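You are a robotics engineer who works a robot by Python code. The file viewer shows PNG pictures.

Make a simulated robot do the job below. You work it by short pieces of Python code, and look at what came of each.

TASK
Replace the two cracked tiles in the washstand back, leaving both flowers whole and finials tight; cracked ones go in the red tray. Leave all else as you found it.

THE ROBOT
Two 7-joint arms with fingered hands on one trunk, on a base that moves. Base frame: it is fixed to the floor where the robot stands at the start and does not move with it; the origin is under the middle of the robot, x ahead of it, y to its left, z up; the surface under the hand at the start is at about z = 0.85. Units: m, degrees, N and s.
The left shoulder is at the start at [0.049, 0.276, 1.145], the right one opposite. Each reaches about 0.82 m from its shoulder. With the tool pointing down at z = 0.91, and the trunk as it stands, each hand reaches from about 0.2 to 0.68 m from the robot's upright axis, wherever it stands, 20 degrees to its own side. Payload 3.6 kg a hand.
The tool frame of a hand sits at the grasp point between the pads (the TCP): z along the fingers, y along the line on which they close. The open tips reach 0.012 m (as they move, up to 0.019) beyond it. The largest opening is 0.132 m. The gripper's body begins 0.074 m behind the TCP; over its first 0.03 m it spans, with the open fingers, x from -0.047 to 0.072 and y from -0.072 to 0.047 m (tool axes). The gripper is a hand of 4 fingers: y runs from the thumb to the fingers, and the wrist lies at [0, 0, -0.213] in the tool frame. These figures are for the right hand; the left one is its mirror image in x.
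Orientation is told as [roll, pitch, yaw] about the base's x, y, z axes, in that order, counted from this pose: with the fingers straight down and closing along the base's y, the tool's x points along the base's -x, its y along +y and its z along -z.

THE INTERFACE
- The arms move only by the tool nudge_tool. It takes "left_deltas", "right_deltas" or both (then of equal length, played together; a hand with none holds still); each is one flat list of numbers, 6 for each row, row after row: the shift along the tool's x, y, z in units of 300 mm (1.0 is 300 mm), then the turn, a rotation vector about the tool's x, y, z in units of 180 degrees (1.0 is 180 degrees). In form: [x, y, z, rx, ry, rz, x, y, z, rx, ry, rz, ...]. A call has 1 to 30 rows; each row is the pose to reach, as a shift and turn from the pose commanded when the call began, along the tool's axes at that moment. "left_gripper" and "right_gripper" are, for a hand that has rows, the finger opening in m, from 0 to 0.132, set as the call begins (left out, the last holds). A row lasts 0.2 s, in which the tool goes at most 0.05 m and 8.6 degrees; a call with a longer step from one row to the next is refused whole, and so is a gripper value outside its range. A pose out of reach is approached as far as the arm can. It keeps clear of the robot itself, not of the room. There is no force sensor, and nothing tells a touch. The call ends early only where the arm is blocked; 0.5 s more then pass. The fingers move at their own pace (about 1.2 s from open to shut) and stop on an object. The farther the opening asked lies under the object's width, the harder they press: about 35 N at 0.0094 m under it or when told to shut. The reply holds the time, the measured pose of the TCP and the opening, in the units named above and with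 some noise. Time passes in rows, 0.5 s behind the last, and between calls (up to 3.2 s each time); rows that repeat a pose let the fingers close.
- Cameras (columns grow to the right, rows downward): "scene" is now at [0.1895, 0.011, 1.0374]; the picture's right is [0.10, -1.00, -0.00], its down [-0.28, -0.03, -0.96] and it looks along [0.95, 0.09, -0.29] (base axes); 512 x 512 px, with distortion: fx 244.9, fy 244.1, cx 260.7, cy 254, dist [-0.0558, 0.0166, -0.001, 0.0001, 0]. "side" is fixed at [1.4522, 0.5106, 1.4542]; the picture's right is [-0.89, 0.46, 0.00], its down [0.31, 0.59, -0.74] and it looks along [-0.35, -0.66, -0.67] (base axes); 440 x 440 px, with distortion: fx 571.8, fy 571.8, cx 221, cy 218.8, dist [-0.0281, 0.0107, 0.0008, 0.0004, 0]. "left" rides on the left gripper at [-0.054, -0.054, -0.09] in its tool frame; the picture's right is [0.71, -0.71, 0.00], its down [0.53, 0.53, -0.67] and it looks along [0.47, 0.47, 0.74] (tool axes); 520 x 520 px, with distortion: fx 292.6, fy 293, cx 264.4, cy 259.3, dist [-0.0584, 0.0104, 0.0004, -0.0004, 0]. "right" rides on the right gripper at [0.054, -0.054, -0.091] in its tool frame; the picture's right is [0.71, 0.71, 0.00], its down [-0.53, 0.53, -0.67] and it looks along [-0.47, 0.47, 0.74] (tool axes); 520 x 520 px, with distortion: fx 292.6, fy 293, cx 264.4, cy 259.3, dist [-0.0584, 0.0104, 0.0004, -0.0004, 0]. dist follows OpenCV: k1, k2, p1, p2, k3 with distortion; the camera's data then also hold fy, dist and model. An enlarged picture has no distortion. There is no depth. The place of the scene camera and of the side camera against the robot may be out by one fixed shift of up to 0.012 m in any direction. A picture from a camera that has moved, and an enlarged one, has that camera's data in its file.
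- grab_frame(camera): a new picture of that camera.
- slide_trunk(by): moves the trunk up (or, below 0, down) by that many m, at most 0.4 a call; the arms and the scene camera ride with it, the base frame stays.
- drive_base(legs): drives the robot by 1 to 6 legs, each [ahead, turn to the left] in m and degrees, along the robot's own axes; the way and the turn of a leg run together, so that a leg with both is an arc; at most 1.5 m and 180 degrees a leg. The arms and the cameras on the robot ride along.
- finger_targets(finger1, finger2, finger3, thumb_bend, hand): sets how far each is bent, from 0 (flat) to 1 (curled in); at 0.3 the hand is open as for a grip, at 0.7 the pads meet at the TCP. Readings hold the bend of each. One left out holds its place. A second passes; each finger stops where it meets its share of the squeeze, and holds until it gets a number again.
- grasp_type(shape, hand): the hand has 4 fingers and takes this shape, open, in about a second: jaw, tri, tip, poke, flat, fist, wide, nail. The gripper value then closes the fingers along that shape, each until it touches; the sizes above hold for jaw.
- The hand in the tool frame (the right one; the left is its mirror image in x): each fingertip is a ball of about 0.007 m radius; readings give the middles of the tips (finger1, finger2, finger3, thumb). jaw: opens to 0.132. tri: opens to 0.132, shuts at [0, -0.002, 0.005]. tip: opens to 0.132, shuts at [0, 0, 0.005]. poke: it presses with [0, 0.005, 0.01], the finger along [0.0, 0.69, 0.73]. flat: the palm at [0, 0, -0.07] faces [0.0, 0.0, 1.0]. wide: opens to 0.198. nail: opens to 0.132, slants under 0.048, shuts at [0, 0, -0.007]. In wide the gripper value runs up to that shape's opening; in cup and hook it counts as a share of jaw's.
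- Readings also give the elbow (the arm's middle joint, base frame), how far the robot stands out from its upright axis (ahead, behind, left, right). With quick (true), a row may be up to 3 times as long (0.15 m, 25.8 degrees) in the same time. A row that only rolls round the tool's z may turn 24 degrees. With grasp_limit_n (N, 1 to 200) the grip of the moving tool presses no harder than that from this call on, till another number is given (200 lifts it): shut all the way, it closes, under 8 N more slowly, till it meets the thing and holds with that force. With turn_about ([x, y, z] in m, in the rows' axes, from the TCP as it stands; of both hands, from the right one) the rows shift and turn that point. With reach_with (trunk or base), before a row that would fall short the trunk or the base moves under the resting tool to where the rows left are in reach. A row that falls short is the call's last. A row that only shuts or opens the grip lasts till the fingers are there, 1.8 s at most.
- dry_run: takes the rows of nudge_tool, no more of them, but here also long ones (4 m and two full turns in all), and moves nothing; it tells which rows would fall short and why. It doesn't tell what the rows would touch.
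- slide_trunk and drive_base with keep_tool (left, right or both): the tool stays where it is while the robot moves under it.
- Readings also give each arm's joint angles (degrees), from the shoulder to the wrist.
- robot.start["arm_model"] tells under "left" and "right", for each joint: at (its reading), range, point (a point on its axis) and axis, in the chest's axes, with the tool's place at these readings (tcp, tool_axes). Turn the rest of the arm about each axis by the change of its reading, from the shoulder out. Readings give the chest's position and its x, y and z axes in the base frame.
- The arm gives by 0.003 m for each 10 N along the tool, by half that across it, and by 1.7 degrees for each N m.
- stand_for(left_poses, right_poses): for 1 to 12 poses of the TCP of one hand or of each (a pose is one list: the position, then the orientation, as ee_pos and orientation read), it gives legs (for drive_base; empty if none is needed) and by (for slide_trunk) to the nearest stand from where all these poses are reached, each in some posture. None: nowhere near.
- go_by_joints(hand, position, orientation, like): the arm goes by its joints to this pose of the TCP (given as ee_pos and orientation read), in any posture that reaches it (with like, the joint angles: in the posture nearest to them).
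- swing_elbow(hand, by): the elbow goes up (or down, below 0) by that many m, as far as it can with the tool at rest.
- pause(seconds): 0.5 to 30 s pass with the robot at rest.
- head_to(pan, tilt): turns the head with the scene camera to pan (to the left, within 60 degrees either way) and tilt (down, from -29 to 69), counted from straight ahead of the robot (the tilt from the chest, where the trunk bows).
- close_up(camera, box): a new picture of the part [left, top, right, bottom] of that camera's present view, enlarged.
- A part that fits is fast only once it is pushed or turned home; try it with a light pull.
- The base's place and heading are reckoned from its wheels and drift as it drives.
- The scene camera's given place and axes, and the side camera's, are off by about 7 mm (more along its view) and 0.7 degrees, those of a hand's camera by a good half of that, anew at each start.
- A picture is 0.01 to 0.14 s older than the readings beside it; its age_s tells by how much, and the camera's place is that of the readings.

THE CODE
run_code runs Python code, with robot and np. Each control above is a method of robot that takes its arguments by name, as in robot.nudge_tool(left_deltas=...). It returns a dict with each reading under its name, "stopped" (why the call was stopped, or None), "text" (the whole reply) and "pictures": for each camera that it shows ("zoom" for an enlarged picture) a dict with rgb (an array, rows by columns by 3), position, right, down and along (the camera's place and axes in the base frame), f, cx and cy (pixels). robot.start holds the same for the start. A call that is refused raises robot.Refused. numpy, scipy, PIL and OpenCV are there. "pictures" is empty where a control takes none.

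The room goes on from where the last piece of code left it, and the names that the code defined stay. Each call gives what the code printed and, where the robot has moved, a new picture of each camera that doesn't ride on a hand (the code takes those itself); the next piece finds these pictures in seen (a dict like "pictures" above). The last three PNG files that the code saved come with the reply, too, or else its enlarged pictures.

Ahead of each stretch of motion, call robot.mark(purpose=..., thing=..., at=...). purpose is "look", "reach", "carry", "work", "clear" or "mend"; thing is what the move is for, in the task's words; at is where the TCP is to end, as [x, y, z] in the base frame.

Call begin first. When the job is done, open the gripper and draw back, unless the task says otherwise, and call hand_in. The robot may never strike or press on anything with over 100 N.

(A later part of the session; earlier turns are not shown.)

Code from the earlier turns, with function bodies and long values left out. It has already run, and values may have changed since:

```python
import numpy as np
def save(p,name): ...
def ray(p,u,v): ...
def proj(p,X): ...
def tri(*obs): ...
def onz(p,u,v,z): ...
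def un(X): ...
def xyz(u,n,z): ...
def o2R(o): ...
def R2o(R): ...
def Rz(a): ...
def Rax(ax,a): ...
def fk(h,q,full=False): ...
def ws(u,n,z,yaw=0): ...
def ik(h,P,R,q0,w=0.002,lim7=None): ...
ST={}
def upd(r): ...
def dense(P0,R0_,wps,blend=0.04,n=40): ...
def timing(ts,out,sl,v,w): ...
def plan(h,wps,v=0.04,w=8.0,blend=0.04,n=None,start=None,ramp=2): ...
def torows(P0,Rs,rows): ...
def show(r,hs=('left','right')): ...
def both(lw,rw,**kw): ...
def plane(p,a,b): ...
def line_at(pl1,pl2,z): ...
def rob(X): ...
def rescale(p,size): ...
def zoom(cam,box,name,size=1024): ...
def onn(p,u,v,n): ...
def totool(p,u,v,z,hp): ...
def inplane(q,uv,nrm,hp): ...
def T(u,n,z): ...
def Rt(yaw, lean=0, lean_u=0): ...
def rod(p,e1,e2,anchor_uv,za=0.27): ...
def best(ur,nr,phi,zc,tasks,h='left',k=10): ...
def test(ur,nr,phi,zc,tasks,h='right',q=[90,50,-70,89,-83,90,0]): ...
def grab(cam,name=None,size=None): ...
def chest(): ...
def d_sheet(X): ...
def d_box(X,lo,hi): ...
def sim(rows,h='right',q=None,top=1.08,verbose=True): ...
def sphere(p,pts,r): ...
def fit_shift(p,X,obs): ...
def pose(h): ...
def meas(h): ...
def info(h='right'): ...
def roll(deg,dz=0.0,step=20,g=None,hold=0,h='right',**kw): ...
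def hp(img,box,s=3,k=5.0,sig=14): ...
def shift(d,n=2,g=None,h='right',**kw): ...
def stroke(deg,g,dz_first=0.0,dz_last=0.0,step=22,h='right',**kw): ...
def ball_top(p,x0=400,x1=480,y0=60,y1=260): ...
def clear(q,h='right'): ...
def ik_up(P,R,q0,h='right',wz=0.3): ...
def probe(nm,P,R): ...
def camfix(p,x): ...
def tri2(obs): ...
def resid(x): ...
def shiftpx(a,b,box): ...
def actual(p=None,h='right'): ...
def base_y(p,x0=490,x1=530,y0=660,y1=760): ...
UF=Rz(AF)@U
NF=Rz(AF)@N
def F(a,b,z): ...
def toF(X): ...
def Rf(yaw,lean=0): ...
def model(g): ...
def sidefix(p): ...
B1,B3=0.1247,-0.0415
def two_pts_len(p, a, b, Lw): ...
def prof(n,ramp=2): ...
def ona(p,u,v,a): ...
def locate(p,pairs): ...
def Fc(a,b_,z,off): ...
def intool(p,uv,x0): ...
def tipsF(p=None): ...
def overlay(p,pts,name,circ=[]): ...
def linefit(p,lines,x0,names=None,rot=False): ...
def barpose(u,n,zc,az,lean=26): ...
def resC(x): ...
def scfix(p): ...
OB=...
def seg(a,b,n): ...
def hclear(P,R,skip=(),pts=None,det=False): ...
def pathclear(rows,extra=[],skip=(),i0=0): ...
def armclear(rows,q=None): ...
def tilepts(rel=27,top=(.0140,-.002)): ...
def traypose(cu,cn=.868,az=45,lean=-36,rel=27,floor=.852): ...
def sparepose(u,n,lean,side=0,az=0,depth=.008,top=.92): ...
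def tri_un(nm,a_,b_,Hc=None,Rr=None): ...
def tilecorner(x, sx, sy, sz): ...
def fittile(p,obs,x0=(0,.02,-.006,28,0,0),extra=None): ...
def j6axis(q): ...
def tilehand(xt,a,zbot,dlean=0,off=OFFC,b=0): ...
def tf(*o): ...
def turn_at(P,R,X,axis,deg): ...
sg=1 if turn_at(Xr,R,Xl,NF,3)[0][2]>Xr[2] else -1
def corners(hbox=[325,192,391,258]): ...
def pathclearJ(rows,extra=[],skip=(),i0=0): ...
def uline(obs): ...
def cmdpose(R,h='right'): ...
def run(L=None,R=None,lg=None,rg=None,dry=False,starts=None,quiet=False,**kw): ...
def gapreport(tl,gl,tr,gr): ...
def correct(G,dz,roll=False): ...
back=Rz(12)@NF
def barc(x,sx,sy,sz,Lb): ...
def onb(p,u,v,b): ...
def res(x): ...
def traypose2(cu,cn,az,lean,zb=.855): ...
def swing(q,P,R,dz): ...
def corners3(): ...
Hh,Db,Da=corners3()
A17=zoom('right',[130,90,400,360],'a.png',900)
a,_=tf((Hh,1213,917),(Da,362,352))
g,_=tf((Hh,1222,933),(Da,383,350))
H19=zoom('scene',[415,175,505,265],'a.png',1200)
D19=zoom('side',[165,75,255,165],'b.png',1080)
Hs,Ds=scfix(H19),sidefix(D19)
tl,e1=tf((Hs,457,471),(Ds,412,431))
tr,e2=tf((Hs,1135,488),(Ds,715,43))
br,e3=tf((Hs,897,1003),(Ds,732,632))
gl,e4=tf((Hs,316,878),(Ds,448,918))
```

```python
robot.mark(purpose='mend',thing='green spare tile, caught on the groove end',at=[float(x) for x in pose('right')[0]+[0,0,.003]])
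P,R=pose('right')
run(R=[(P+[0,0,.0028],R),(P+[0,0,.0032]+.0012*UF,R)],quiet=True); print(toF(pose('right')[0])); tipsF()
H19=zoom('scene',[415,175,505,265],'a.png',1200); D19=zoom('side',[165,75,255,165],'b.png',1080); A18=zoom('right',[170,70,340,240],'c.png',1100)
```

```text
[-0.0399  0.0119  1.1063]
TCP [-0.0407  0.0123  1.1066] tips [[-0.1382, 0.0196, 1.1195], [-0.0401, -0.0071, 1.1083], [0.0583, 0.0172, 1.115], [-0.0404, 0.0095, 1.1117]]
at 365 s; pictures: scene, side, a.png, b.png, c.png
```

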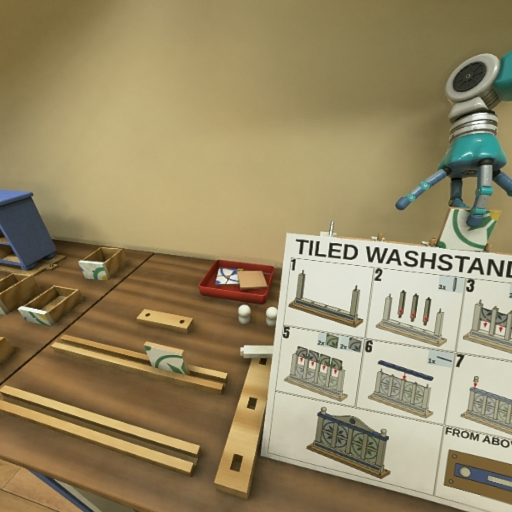

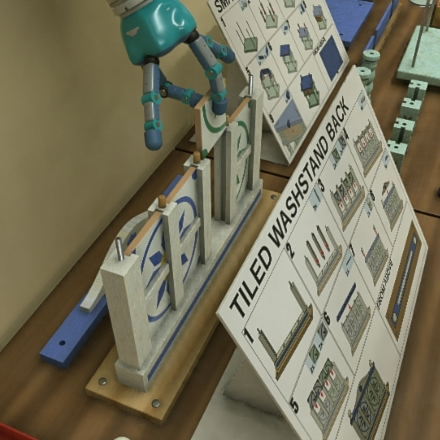

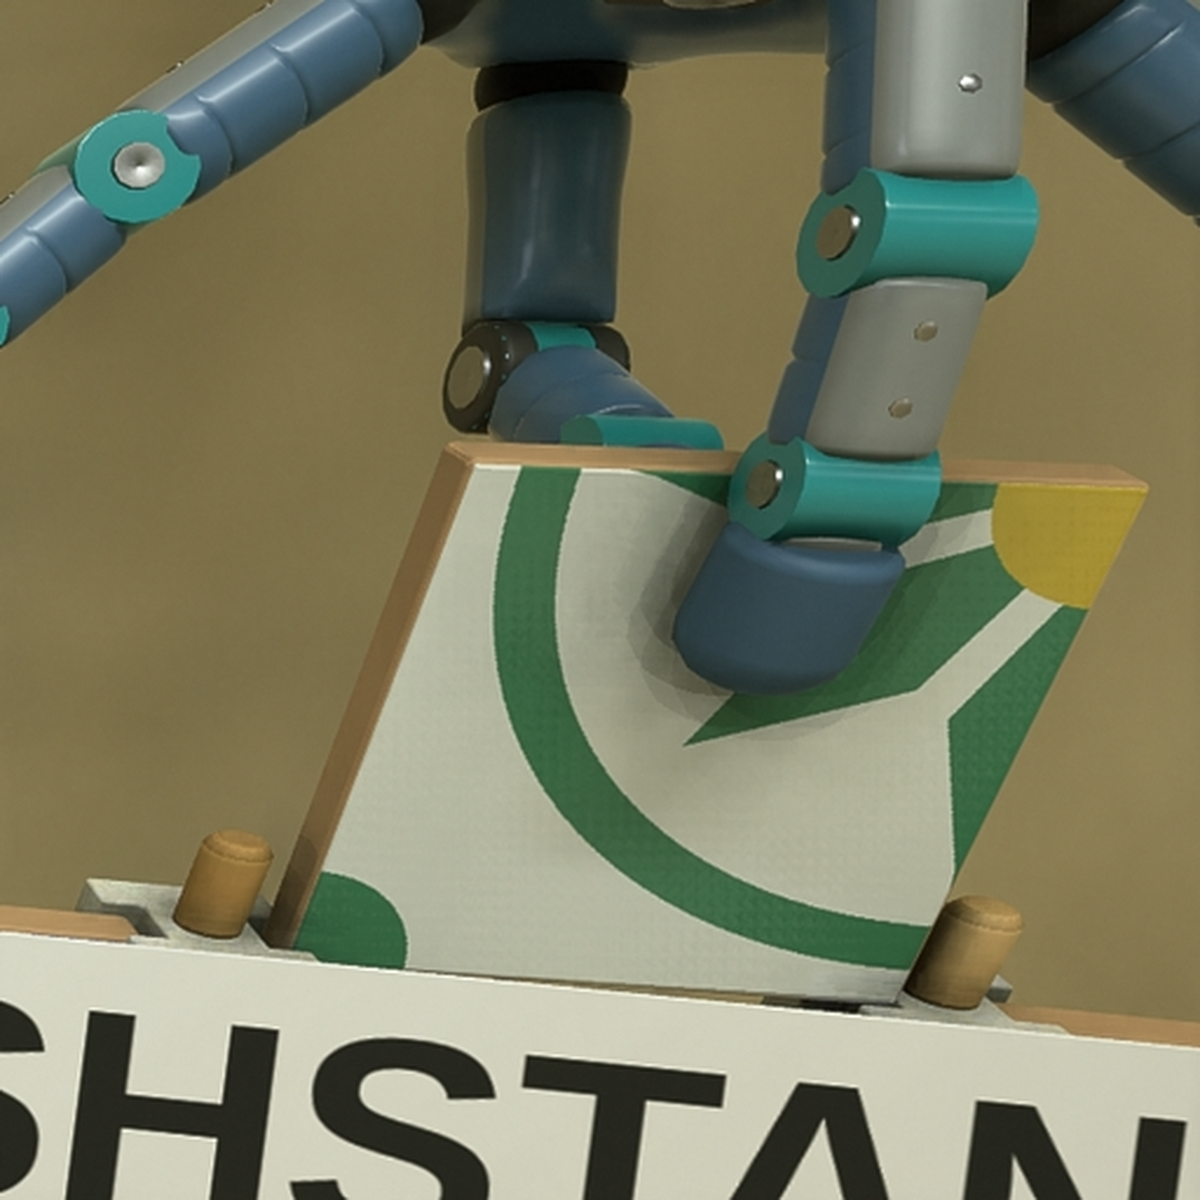

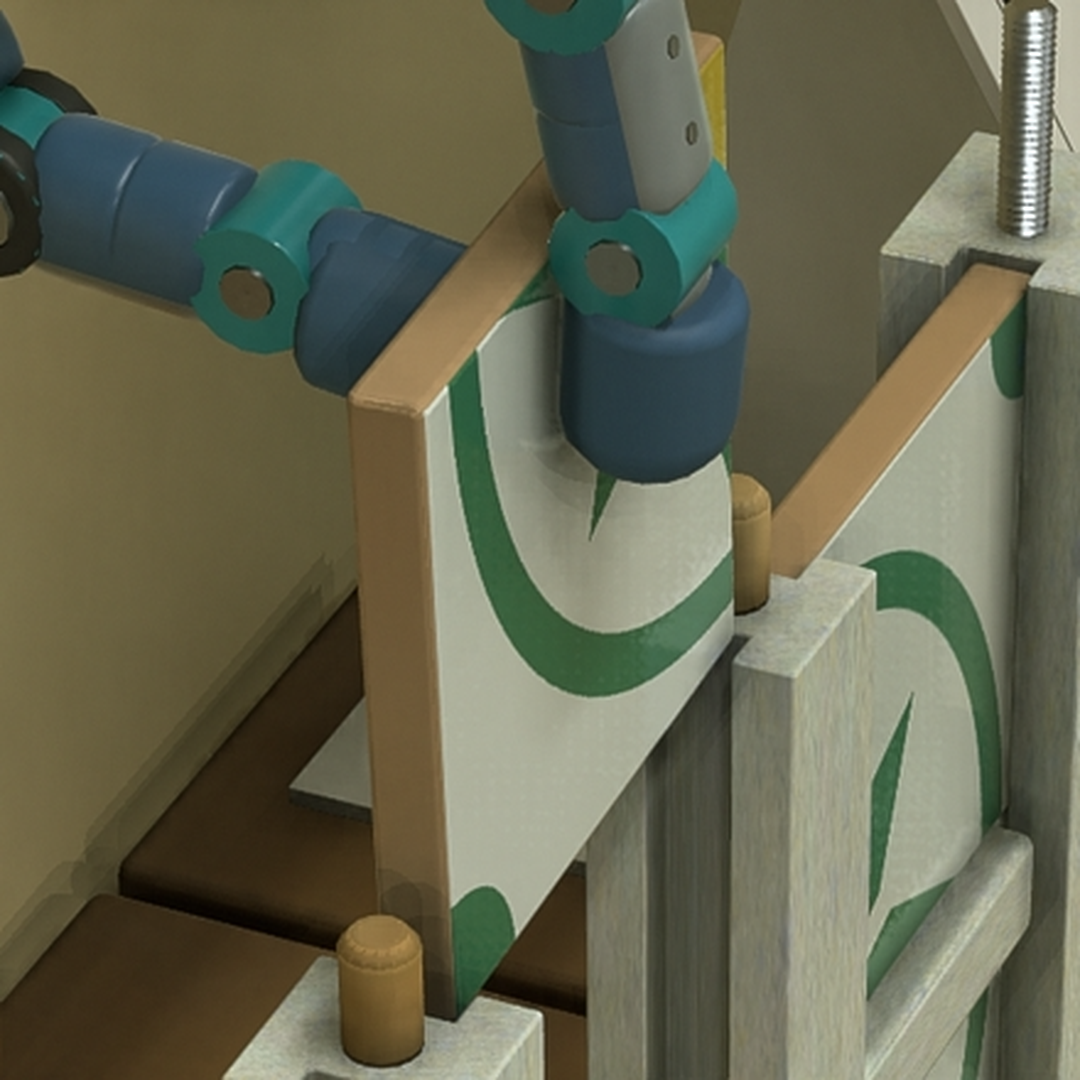

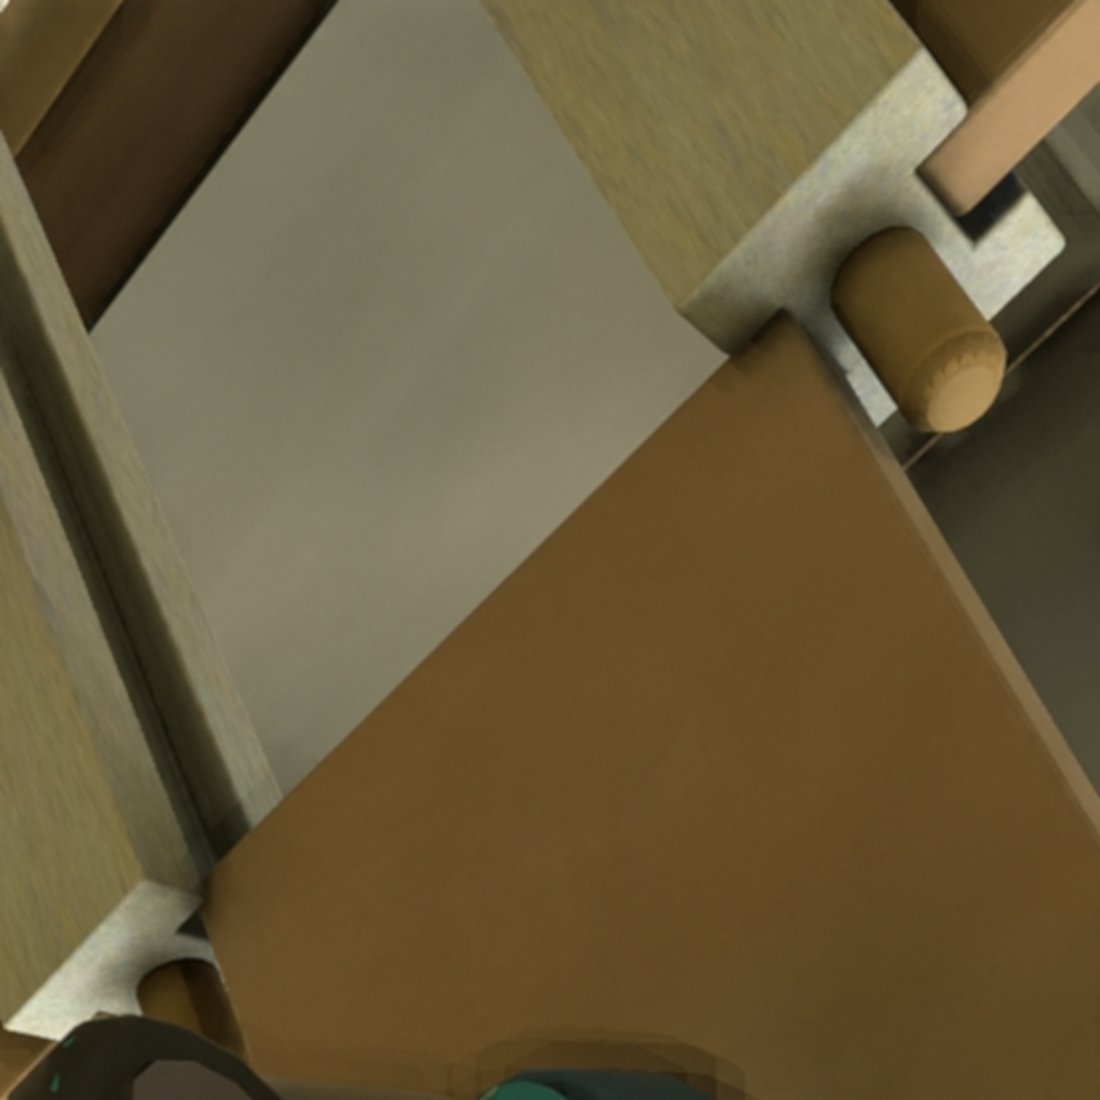

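```python
P,R=pose('right')
d=.0015*UF-.0014*NF+np.array([0,0,.0006])
run(R=[(P+d,R),(P+d,R)],quiet=True); print(toF(pose('right')[0])); tipsF()
Hh,Db,Da=corners3(); A18=zoom('right',[170,70,340,240],'c.png',1100)
```

```text
[-0.0384  0.0105  1.1069]
TCP [-0.039   0.0095  1.1067] tips [[-0.1364, 0.0168, 1.1195], [-0.0383, -0.0099, 1.1083], [0.06, 0.0144, 1.1151], [-0.0387, 0.0068, 1.1117]]
at 365 s; pictures: scene, side, h.png, s.png, c.png
```

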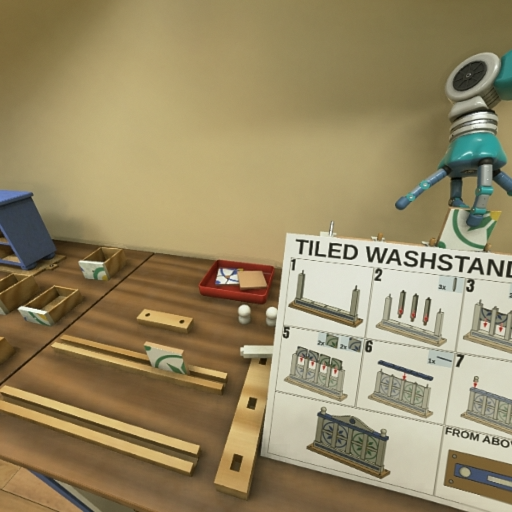

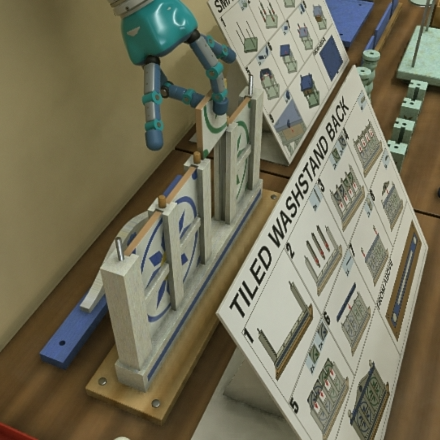

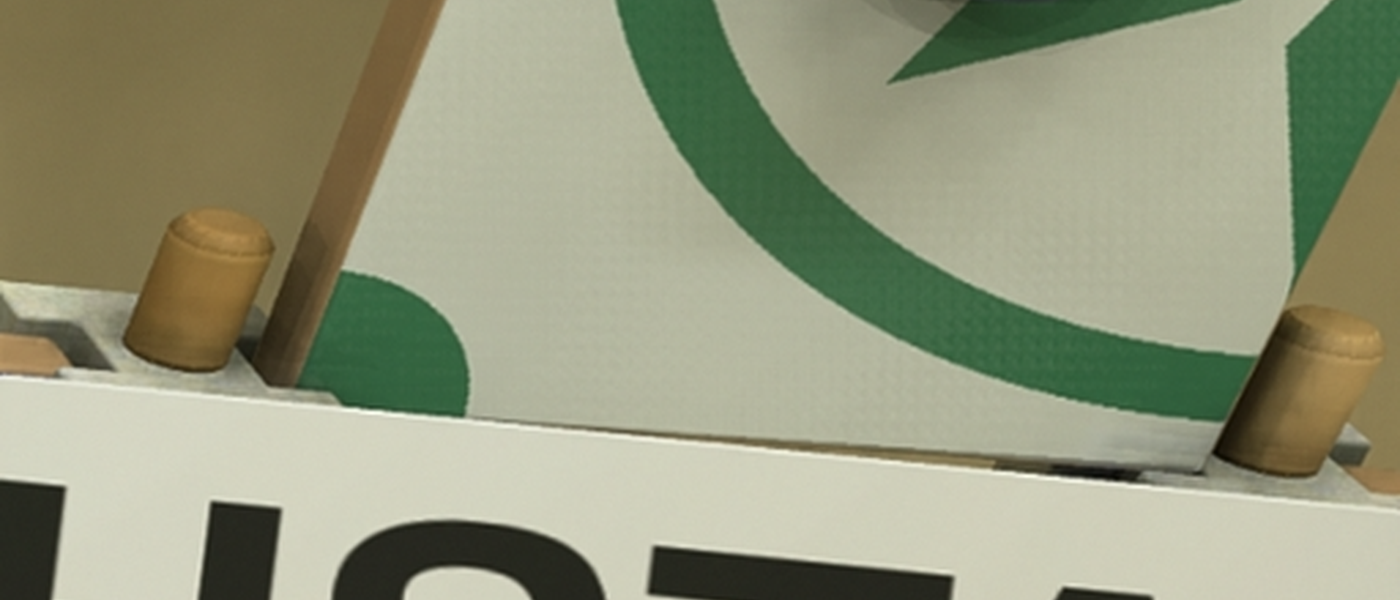

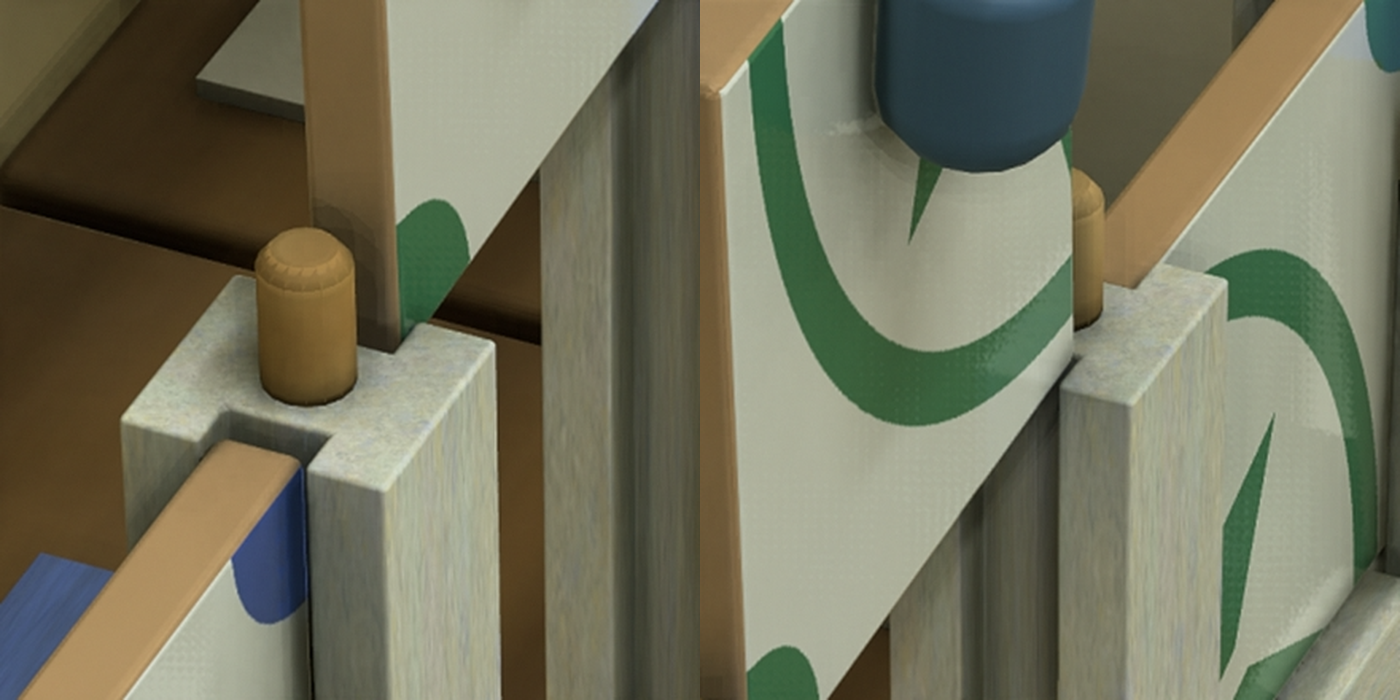

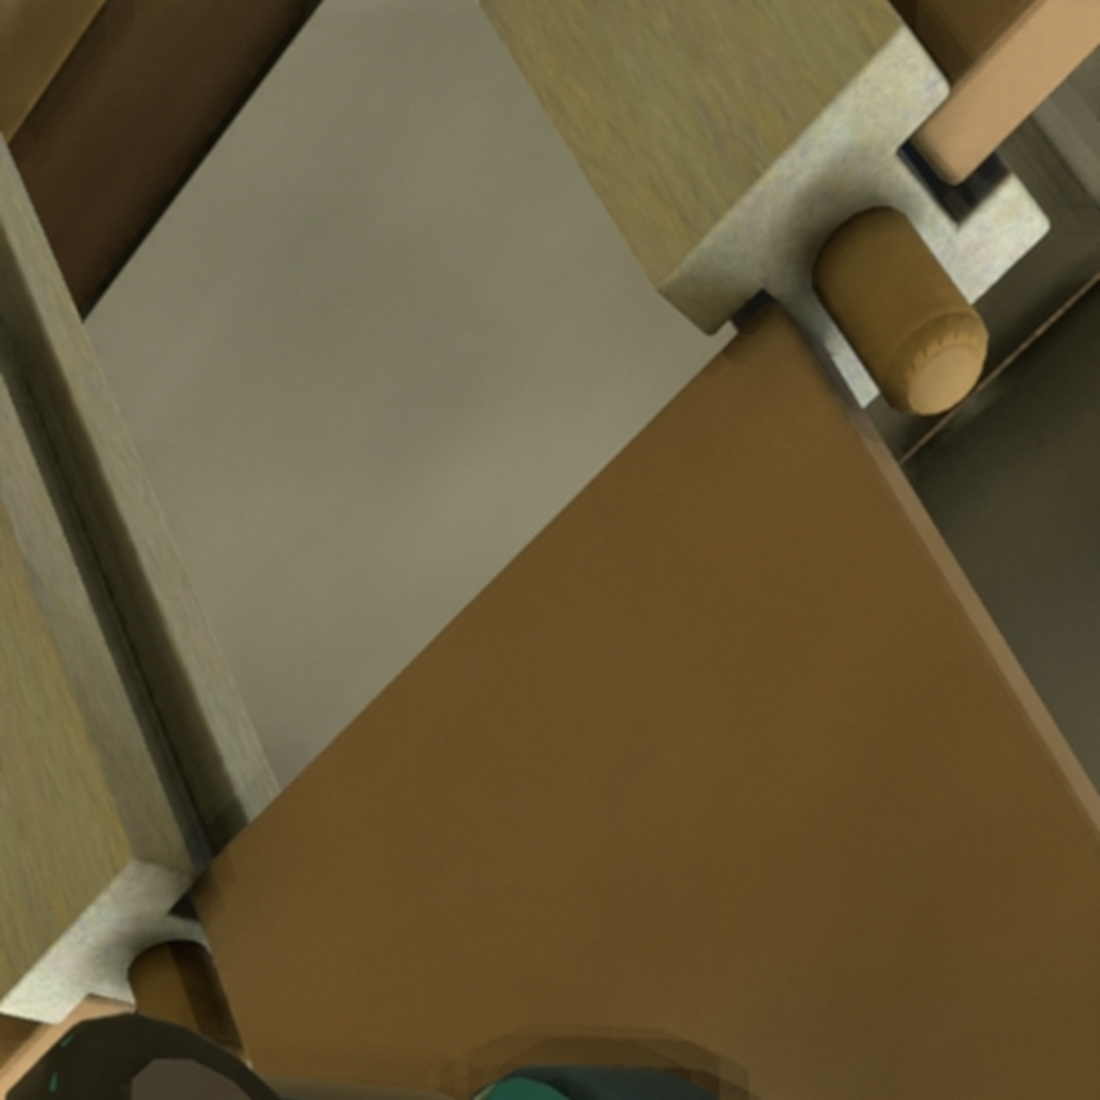

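```python
robot.mark(purpose='carry',thing='green spare tile',at=[float(x) for x in F(B3+.001,.0113,.9545)])
P,R=pose('right'); Xl=F(-.0075,0,1.0545)
P1,R1=turn_at(P,R,Xl,NF,sg*(-1.0)); P2,R2=turn_at(P,R,Xl,NF,sg*(-2.0))
d=.0006*UF-.0003*NF
run(R=[(P1+d,R1),(P2+d+[0,0,-.001],R2),(P2+d+[0,0,-.004],R2)],quiet=True); print(toF(pose('right')[0])); tipsF()
H19=zoom('scene',[415,175,505,265],'a.png',1200); D19=zoom('side',[165,85,255,175],'b.png',1080); A18=zoom('right',[130,90,400,360],'c.png',900)
```

```text
[-0.0396  0.0102  1.1018]
TCP [-0.0397  0.0092  1.1033] tips [[-0.1375, 0.0166, 1.1127], [-0.0391, -0.0102, 1.1049], [0.059, 0.014, 1.1151], [-0.0396, 0.0065, 1.1083]]
at 366 s; pictures: scene, side, a.png, b.png, c.png
```

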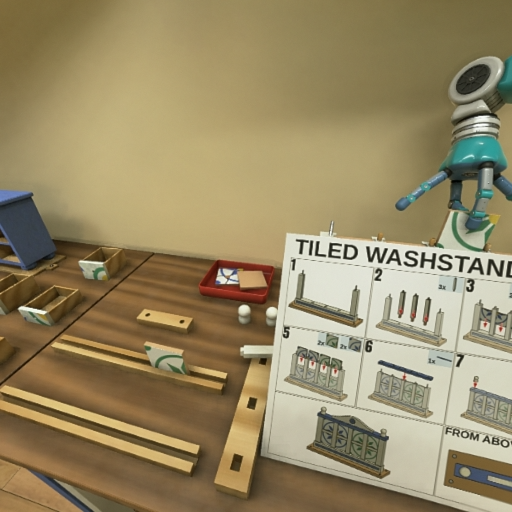

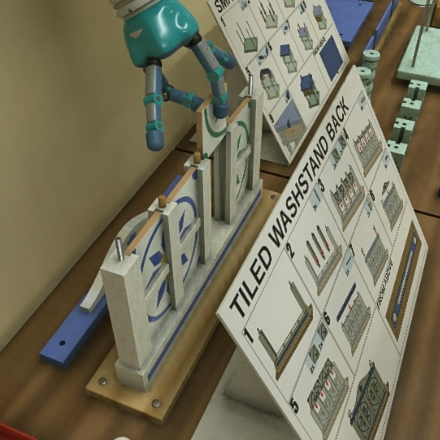

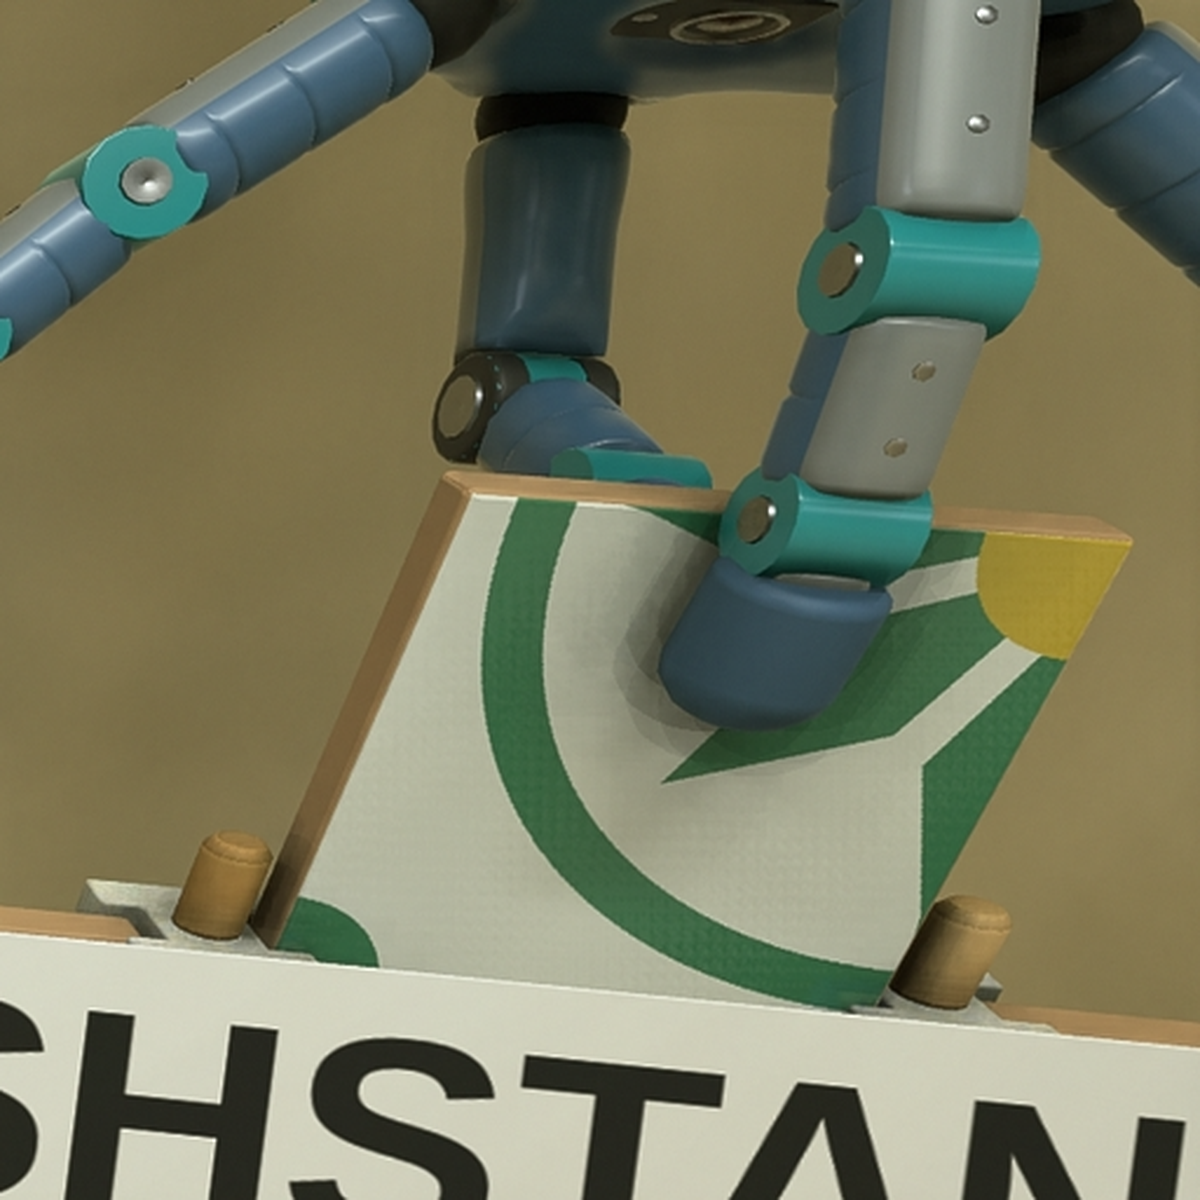

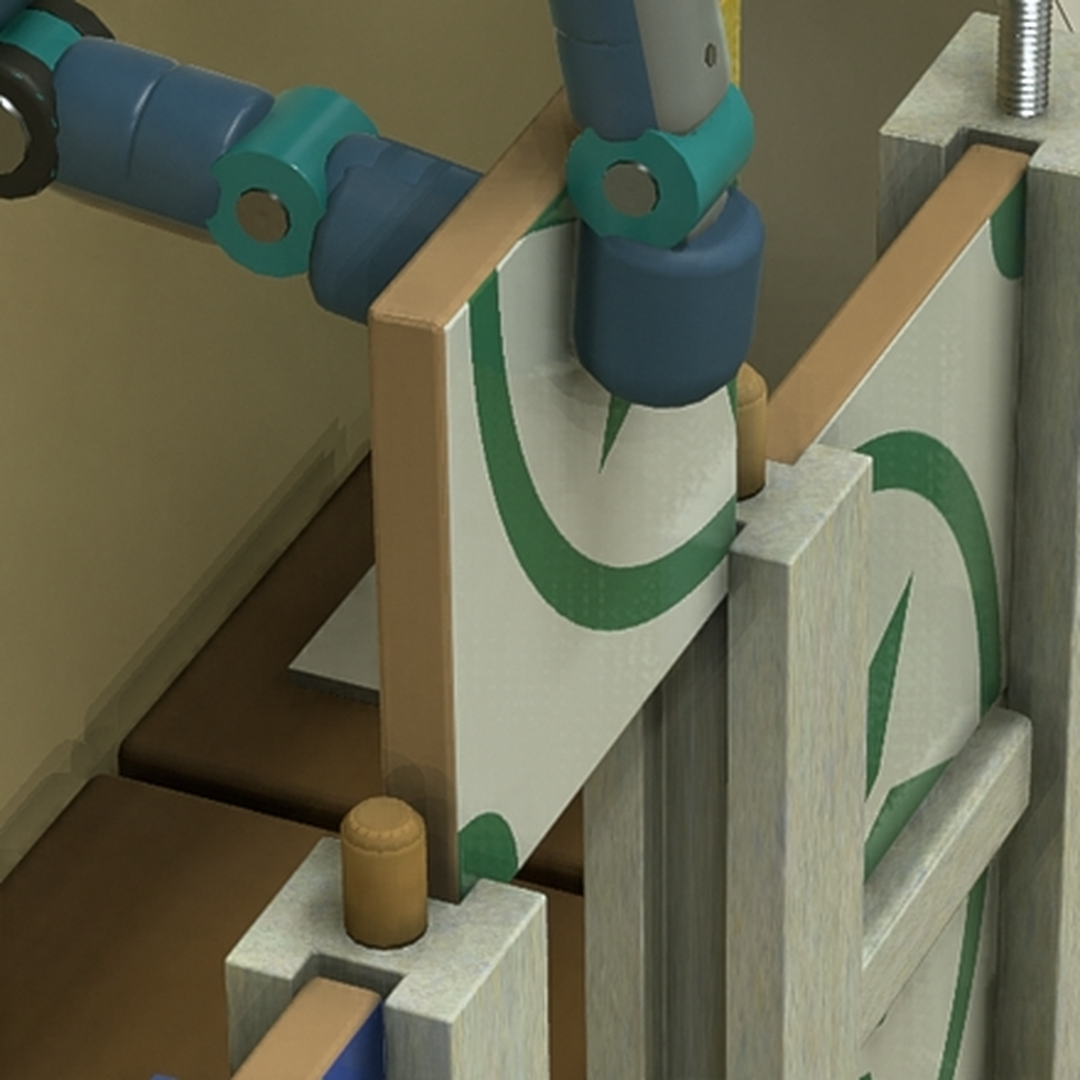

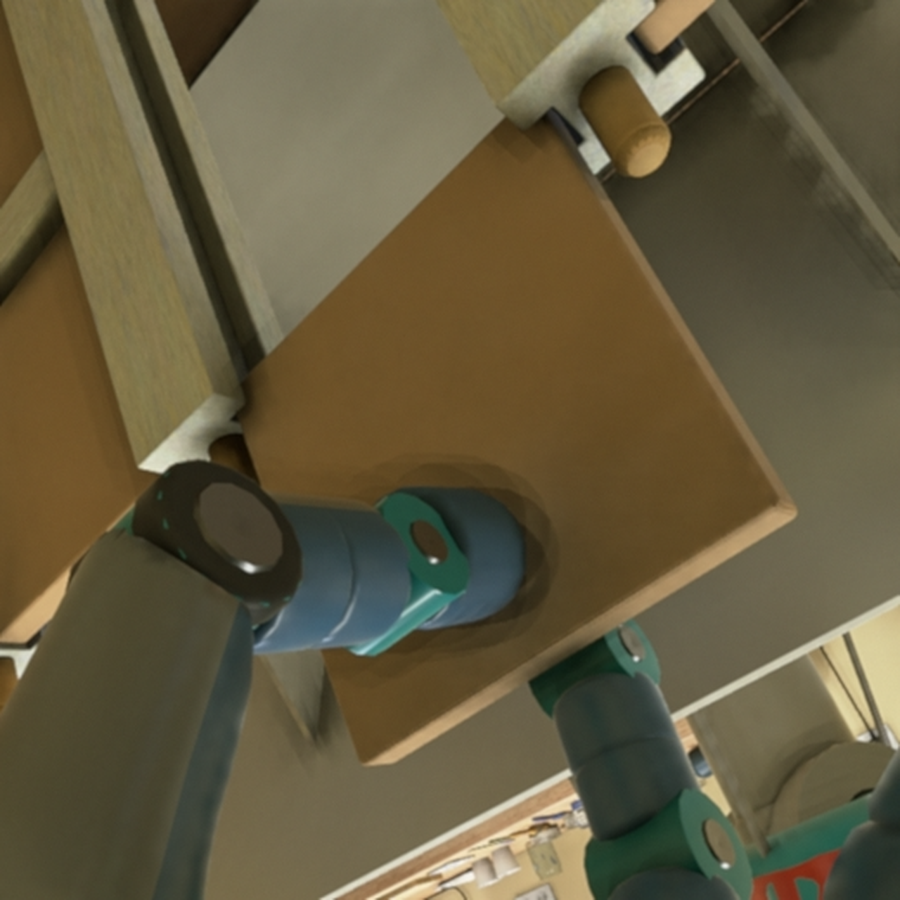

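```python
P,R=pose('right')
Pe,Re=turn_at(P,R,F(-.041,0,1.1),[0,0,1],-.7); Pe=Pe+.0012*NF-.0003*UF; Pe[2]=.961
rows=plan('right',[(P+[0,0,-.03]+.0007*NF,R),(np.array([Pe[0],Pe[1],1.02]),Re),(Pe,Re)],v=.018,blend=.005)
print(len(rows)); run(R=rows,quiet=True); print(toF(pose('right')[0])); tipsF()
A20=zoom('right',[130,90,400,360],'a.png',900); D20=zoom('side',[150,100,290,240],'b.png',900)
```

```text
10
[-0.04    0.0114  0.961 ]
TCP [-0.0393  0.0101  0.9603] tips [[-0.1372, 0.0168, 0.9695], [-0.0386, -0.0093, 0.962], [0.0593, 0.0156, 0.9723], [-0.0396, 0.0088, 0.9643]]
at 369 s; pictures: scene, side, a.png, b.png
```

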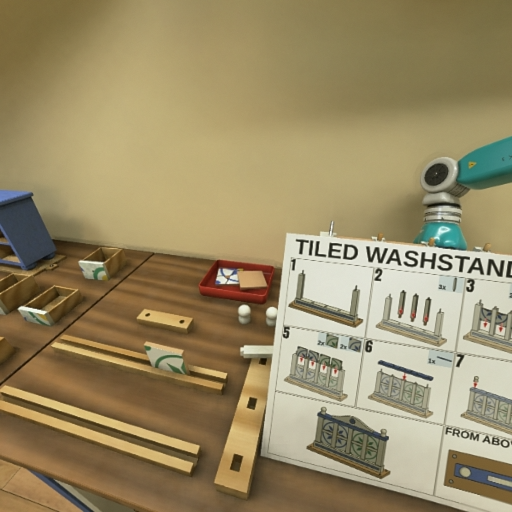

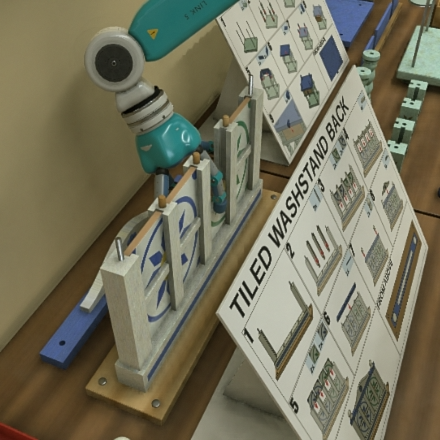

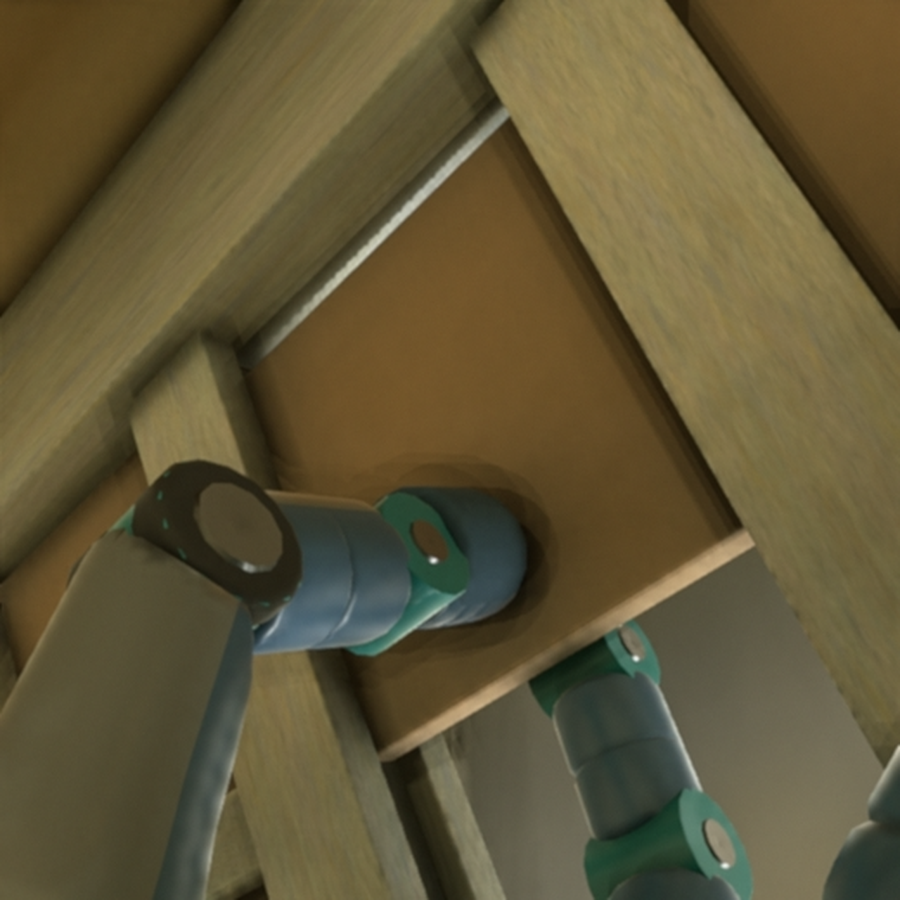

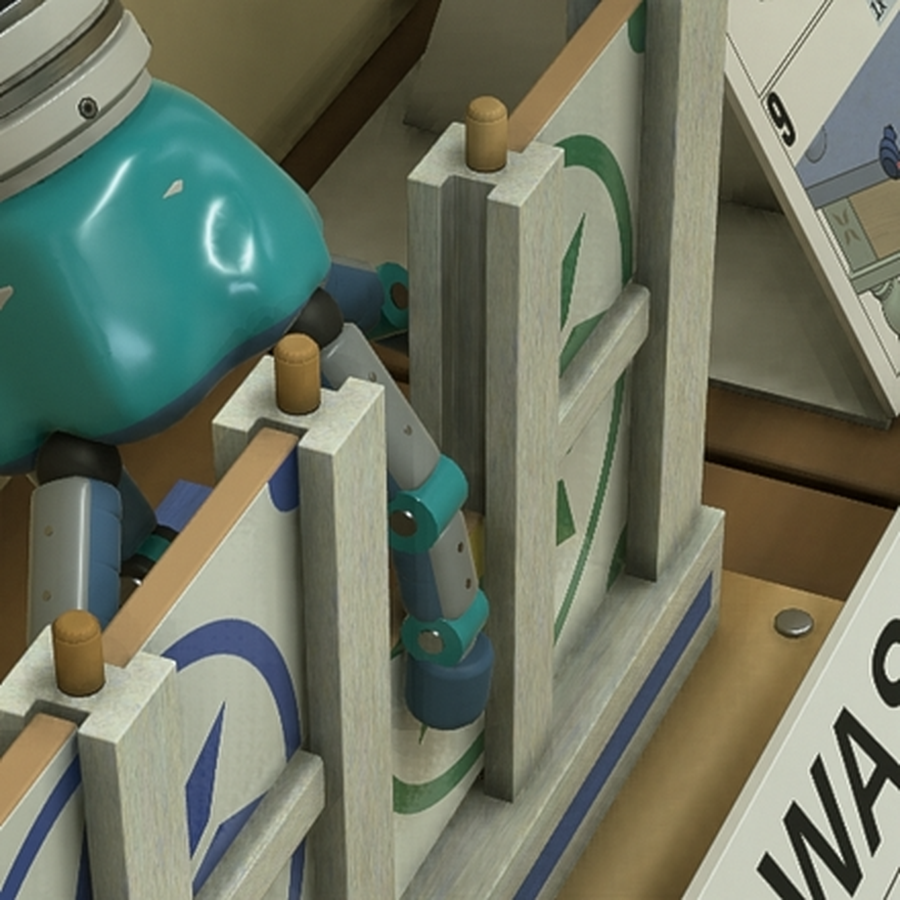

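```python
P,R=pose('right')
run(R=[(P+[0,0,-z],R) for z in (.0035,.006,.0068)],quiet=True); tipsF()
A21=zoom('right',[130,90,400,360],'a.png',900)
robot.mark(purpose='clear',thing='green spare tile',at=[float(x) for x in F(B3+.0015,.018,1.12)])
r=upd(robot.finger_targets(hand='right',finger2=.47)); print(ST['right_bend']); tipsF()
A22=zoom('right',[130,90,400,360],'b.png',900); D22=zoom('side',[150,100,290,240],'c.png',900)
```

```text
TCP [-0.0398  0.0106  0.9535] tips [[-0.1377, 0.0171, 0.9631], [-0.039, -0.0089, 0.9552], [0.0588, 0.0162, 0.9653], [-0.0396, 0.0073, 0.9586]]
[0.01, 0.48, 0.0, 0.75]
TCP [-0.0398  0.0106  0.9538] tips [[-0.1377, 0.0171, 0.9634], [-0.0406, -0.0301, 0.966], [0.0588, 0.0161, 0.9656], [-0.041, 0.0082, 0.9582]]
at 371 s; pictures: scene, side, a.png, b.png, c.png
```

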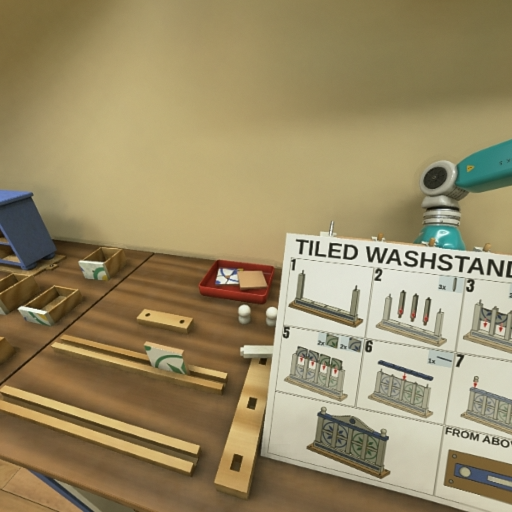

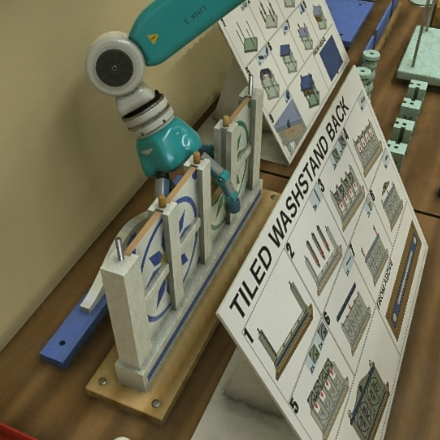

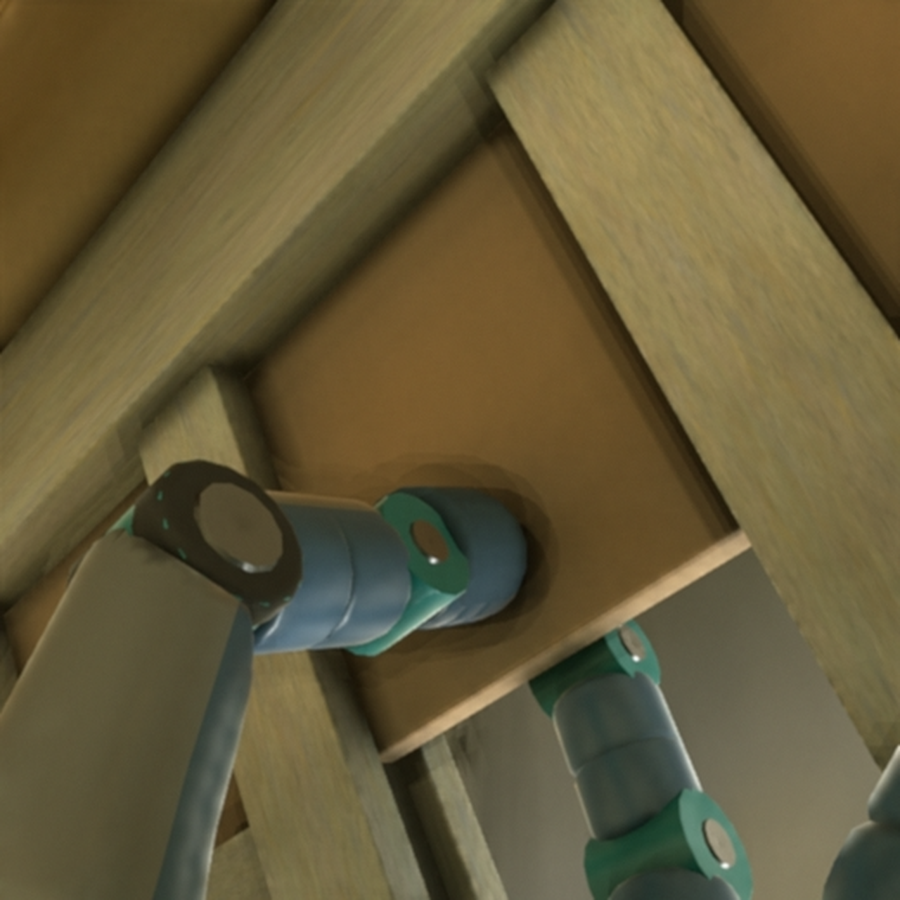

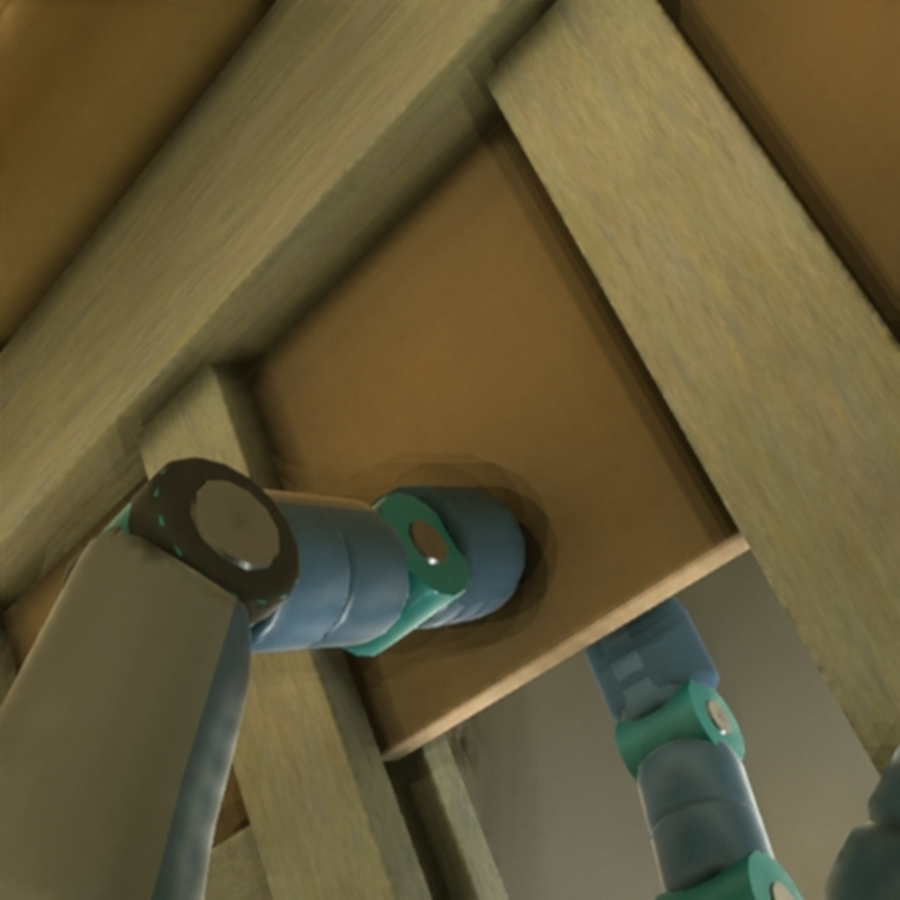

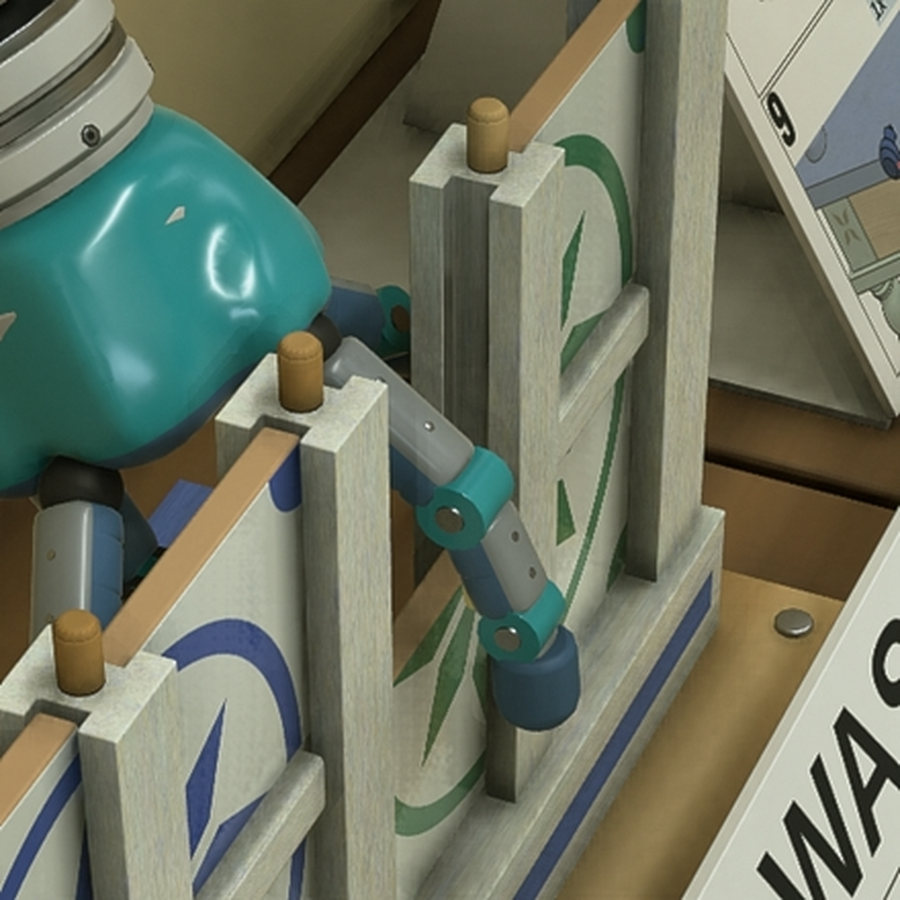

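```python
P,R=pose('right')
PBg,RBg=barpose(1.249,.639,.8841,12,26); print(un(PBg))
first=[(P+.003*NF,R),(P+.0045*NF+[0,0,.006],R)]
wps=[(F(B3+.0015,.0175,1.0),Rf(90,29)),(F(B3+.0015,.018,1.128),Rf(90,26)),(T(1.10,.785,1.135),Rf(90,26)),(T(1.30,.76,1.115),RBg),(T(1.285,.69,.95),RBg),(PBg+back*.003+[0,0,.04],RBg),(PBg+back*.003+[0,0,.014],RBg)]
rows=first+plan('right',wps,v=.042,blend=.03,start=first[-1])
OB.pop('bar',None)
print(len(rows),armclear(rows),pathclear(rows,i0=0)); r=run(R=rows,dry=True)
if 'every row is in reach' in r:
    robot.mark(purpose='reach',thing='cross bar of the green bay',at=[float(x) for x in PBg])
    run(R=rows,quiet=True,grasp_limit_n=14); info(); print(clear(ST['right_joint angles']),ST['right_bend'])
    A23=zoom('right',[130,90,400,360],'a.png',900); H23=zoom('scene',[215,290,335,410],'b.png',900)
```

```text
[1.2522 0.655  0.8823]
23 ((0.016, 22), np.float64(0.0), array([ 48.,  31., -65.,  57., -92.,  80.,  60.])) {'frame': (-0.009, 0), 'wall': (0.005, 1), 'munt': (0.01, 22), 'finR': (0.028, 22)}
23 rows: every row is in reach
 cmd [1.2528 0.6579 0.8963] meas-cmd [0.0018 0.0001 0.0017] cam in cmd tool [ 0.0525 -0.0541 -0.0908] along [-0.4772  0.4704  0.7422] right [0.7045 0.7097 0.0031]
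 tips [[0.0977, 0.0009, -0.0129], [0.0004, 0.0452, 0.0052], [-0.0988, -0.0003, -0.0116], [0.0011, 0.0043, -0.0026]] open 0.0837 j [49.0, 31.6, -66.0, 57.8, -90.7, 79.0, 60.6]
(np.float64(0.02), array([1.02, 0.67, 1.21])) [0.01, 0.47, 0.0, 0.75]
at 376 s; pictures: scene, side, a.png, b.png
```

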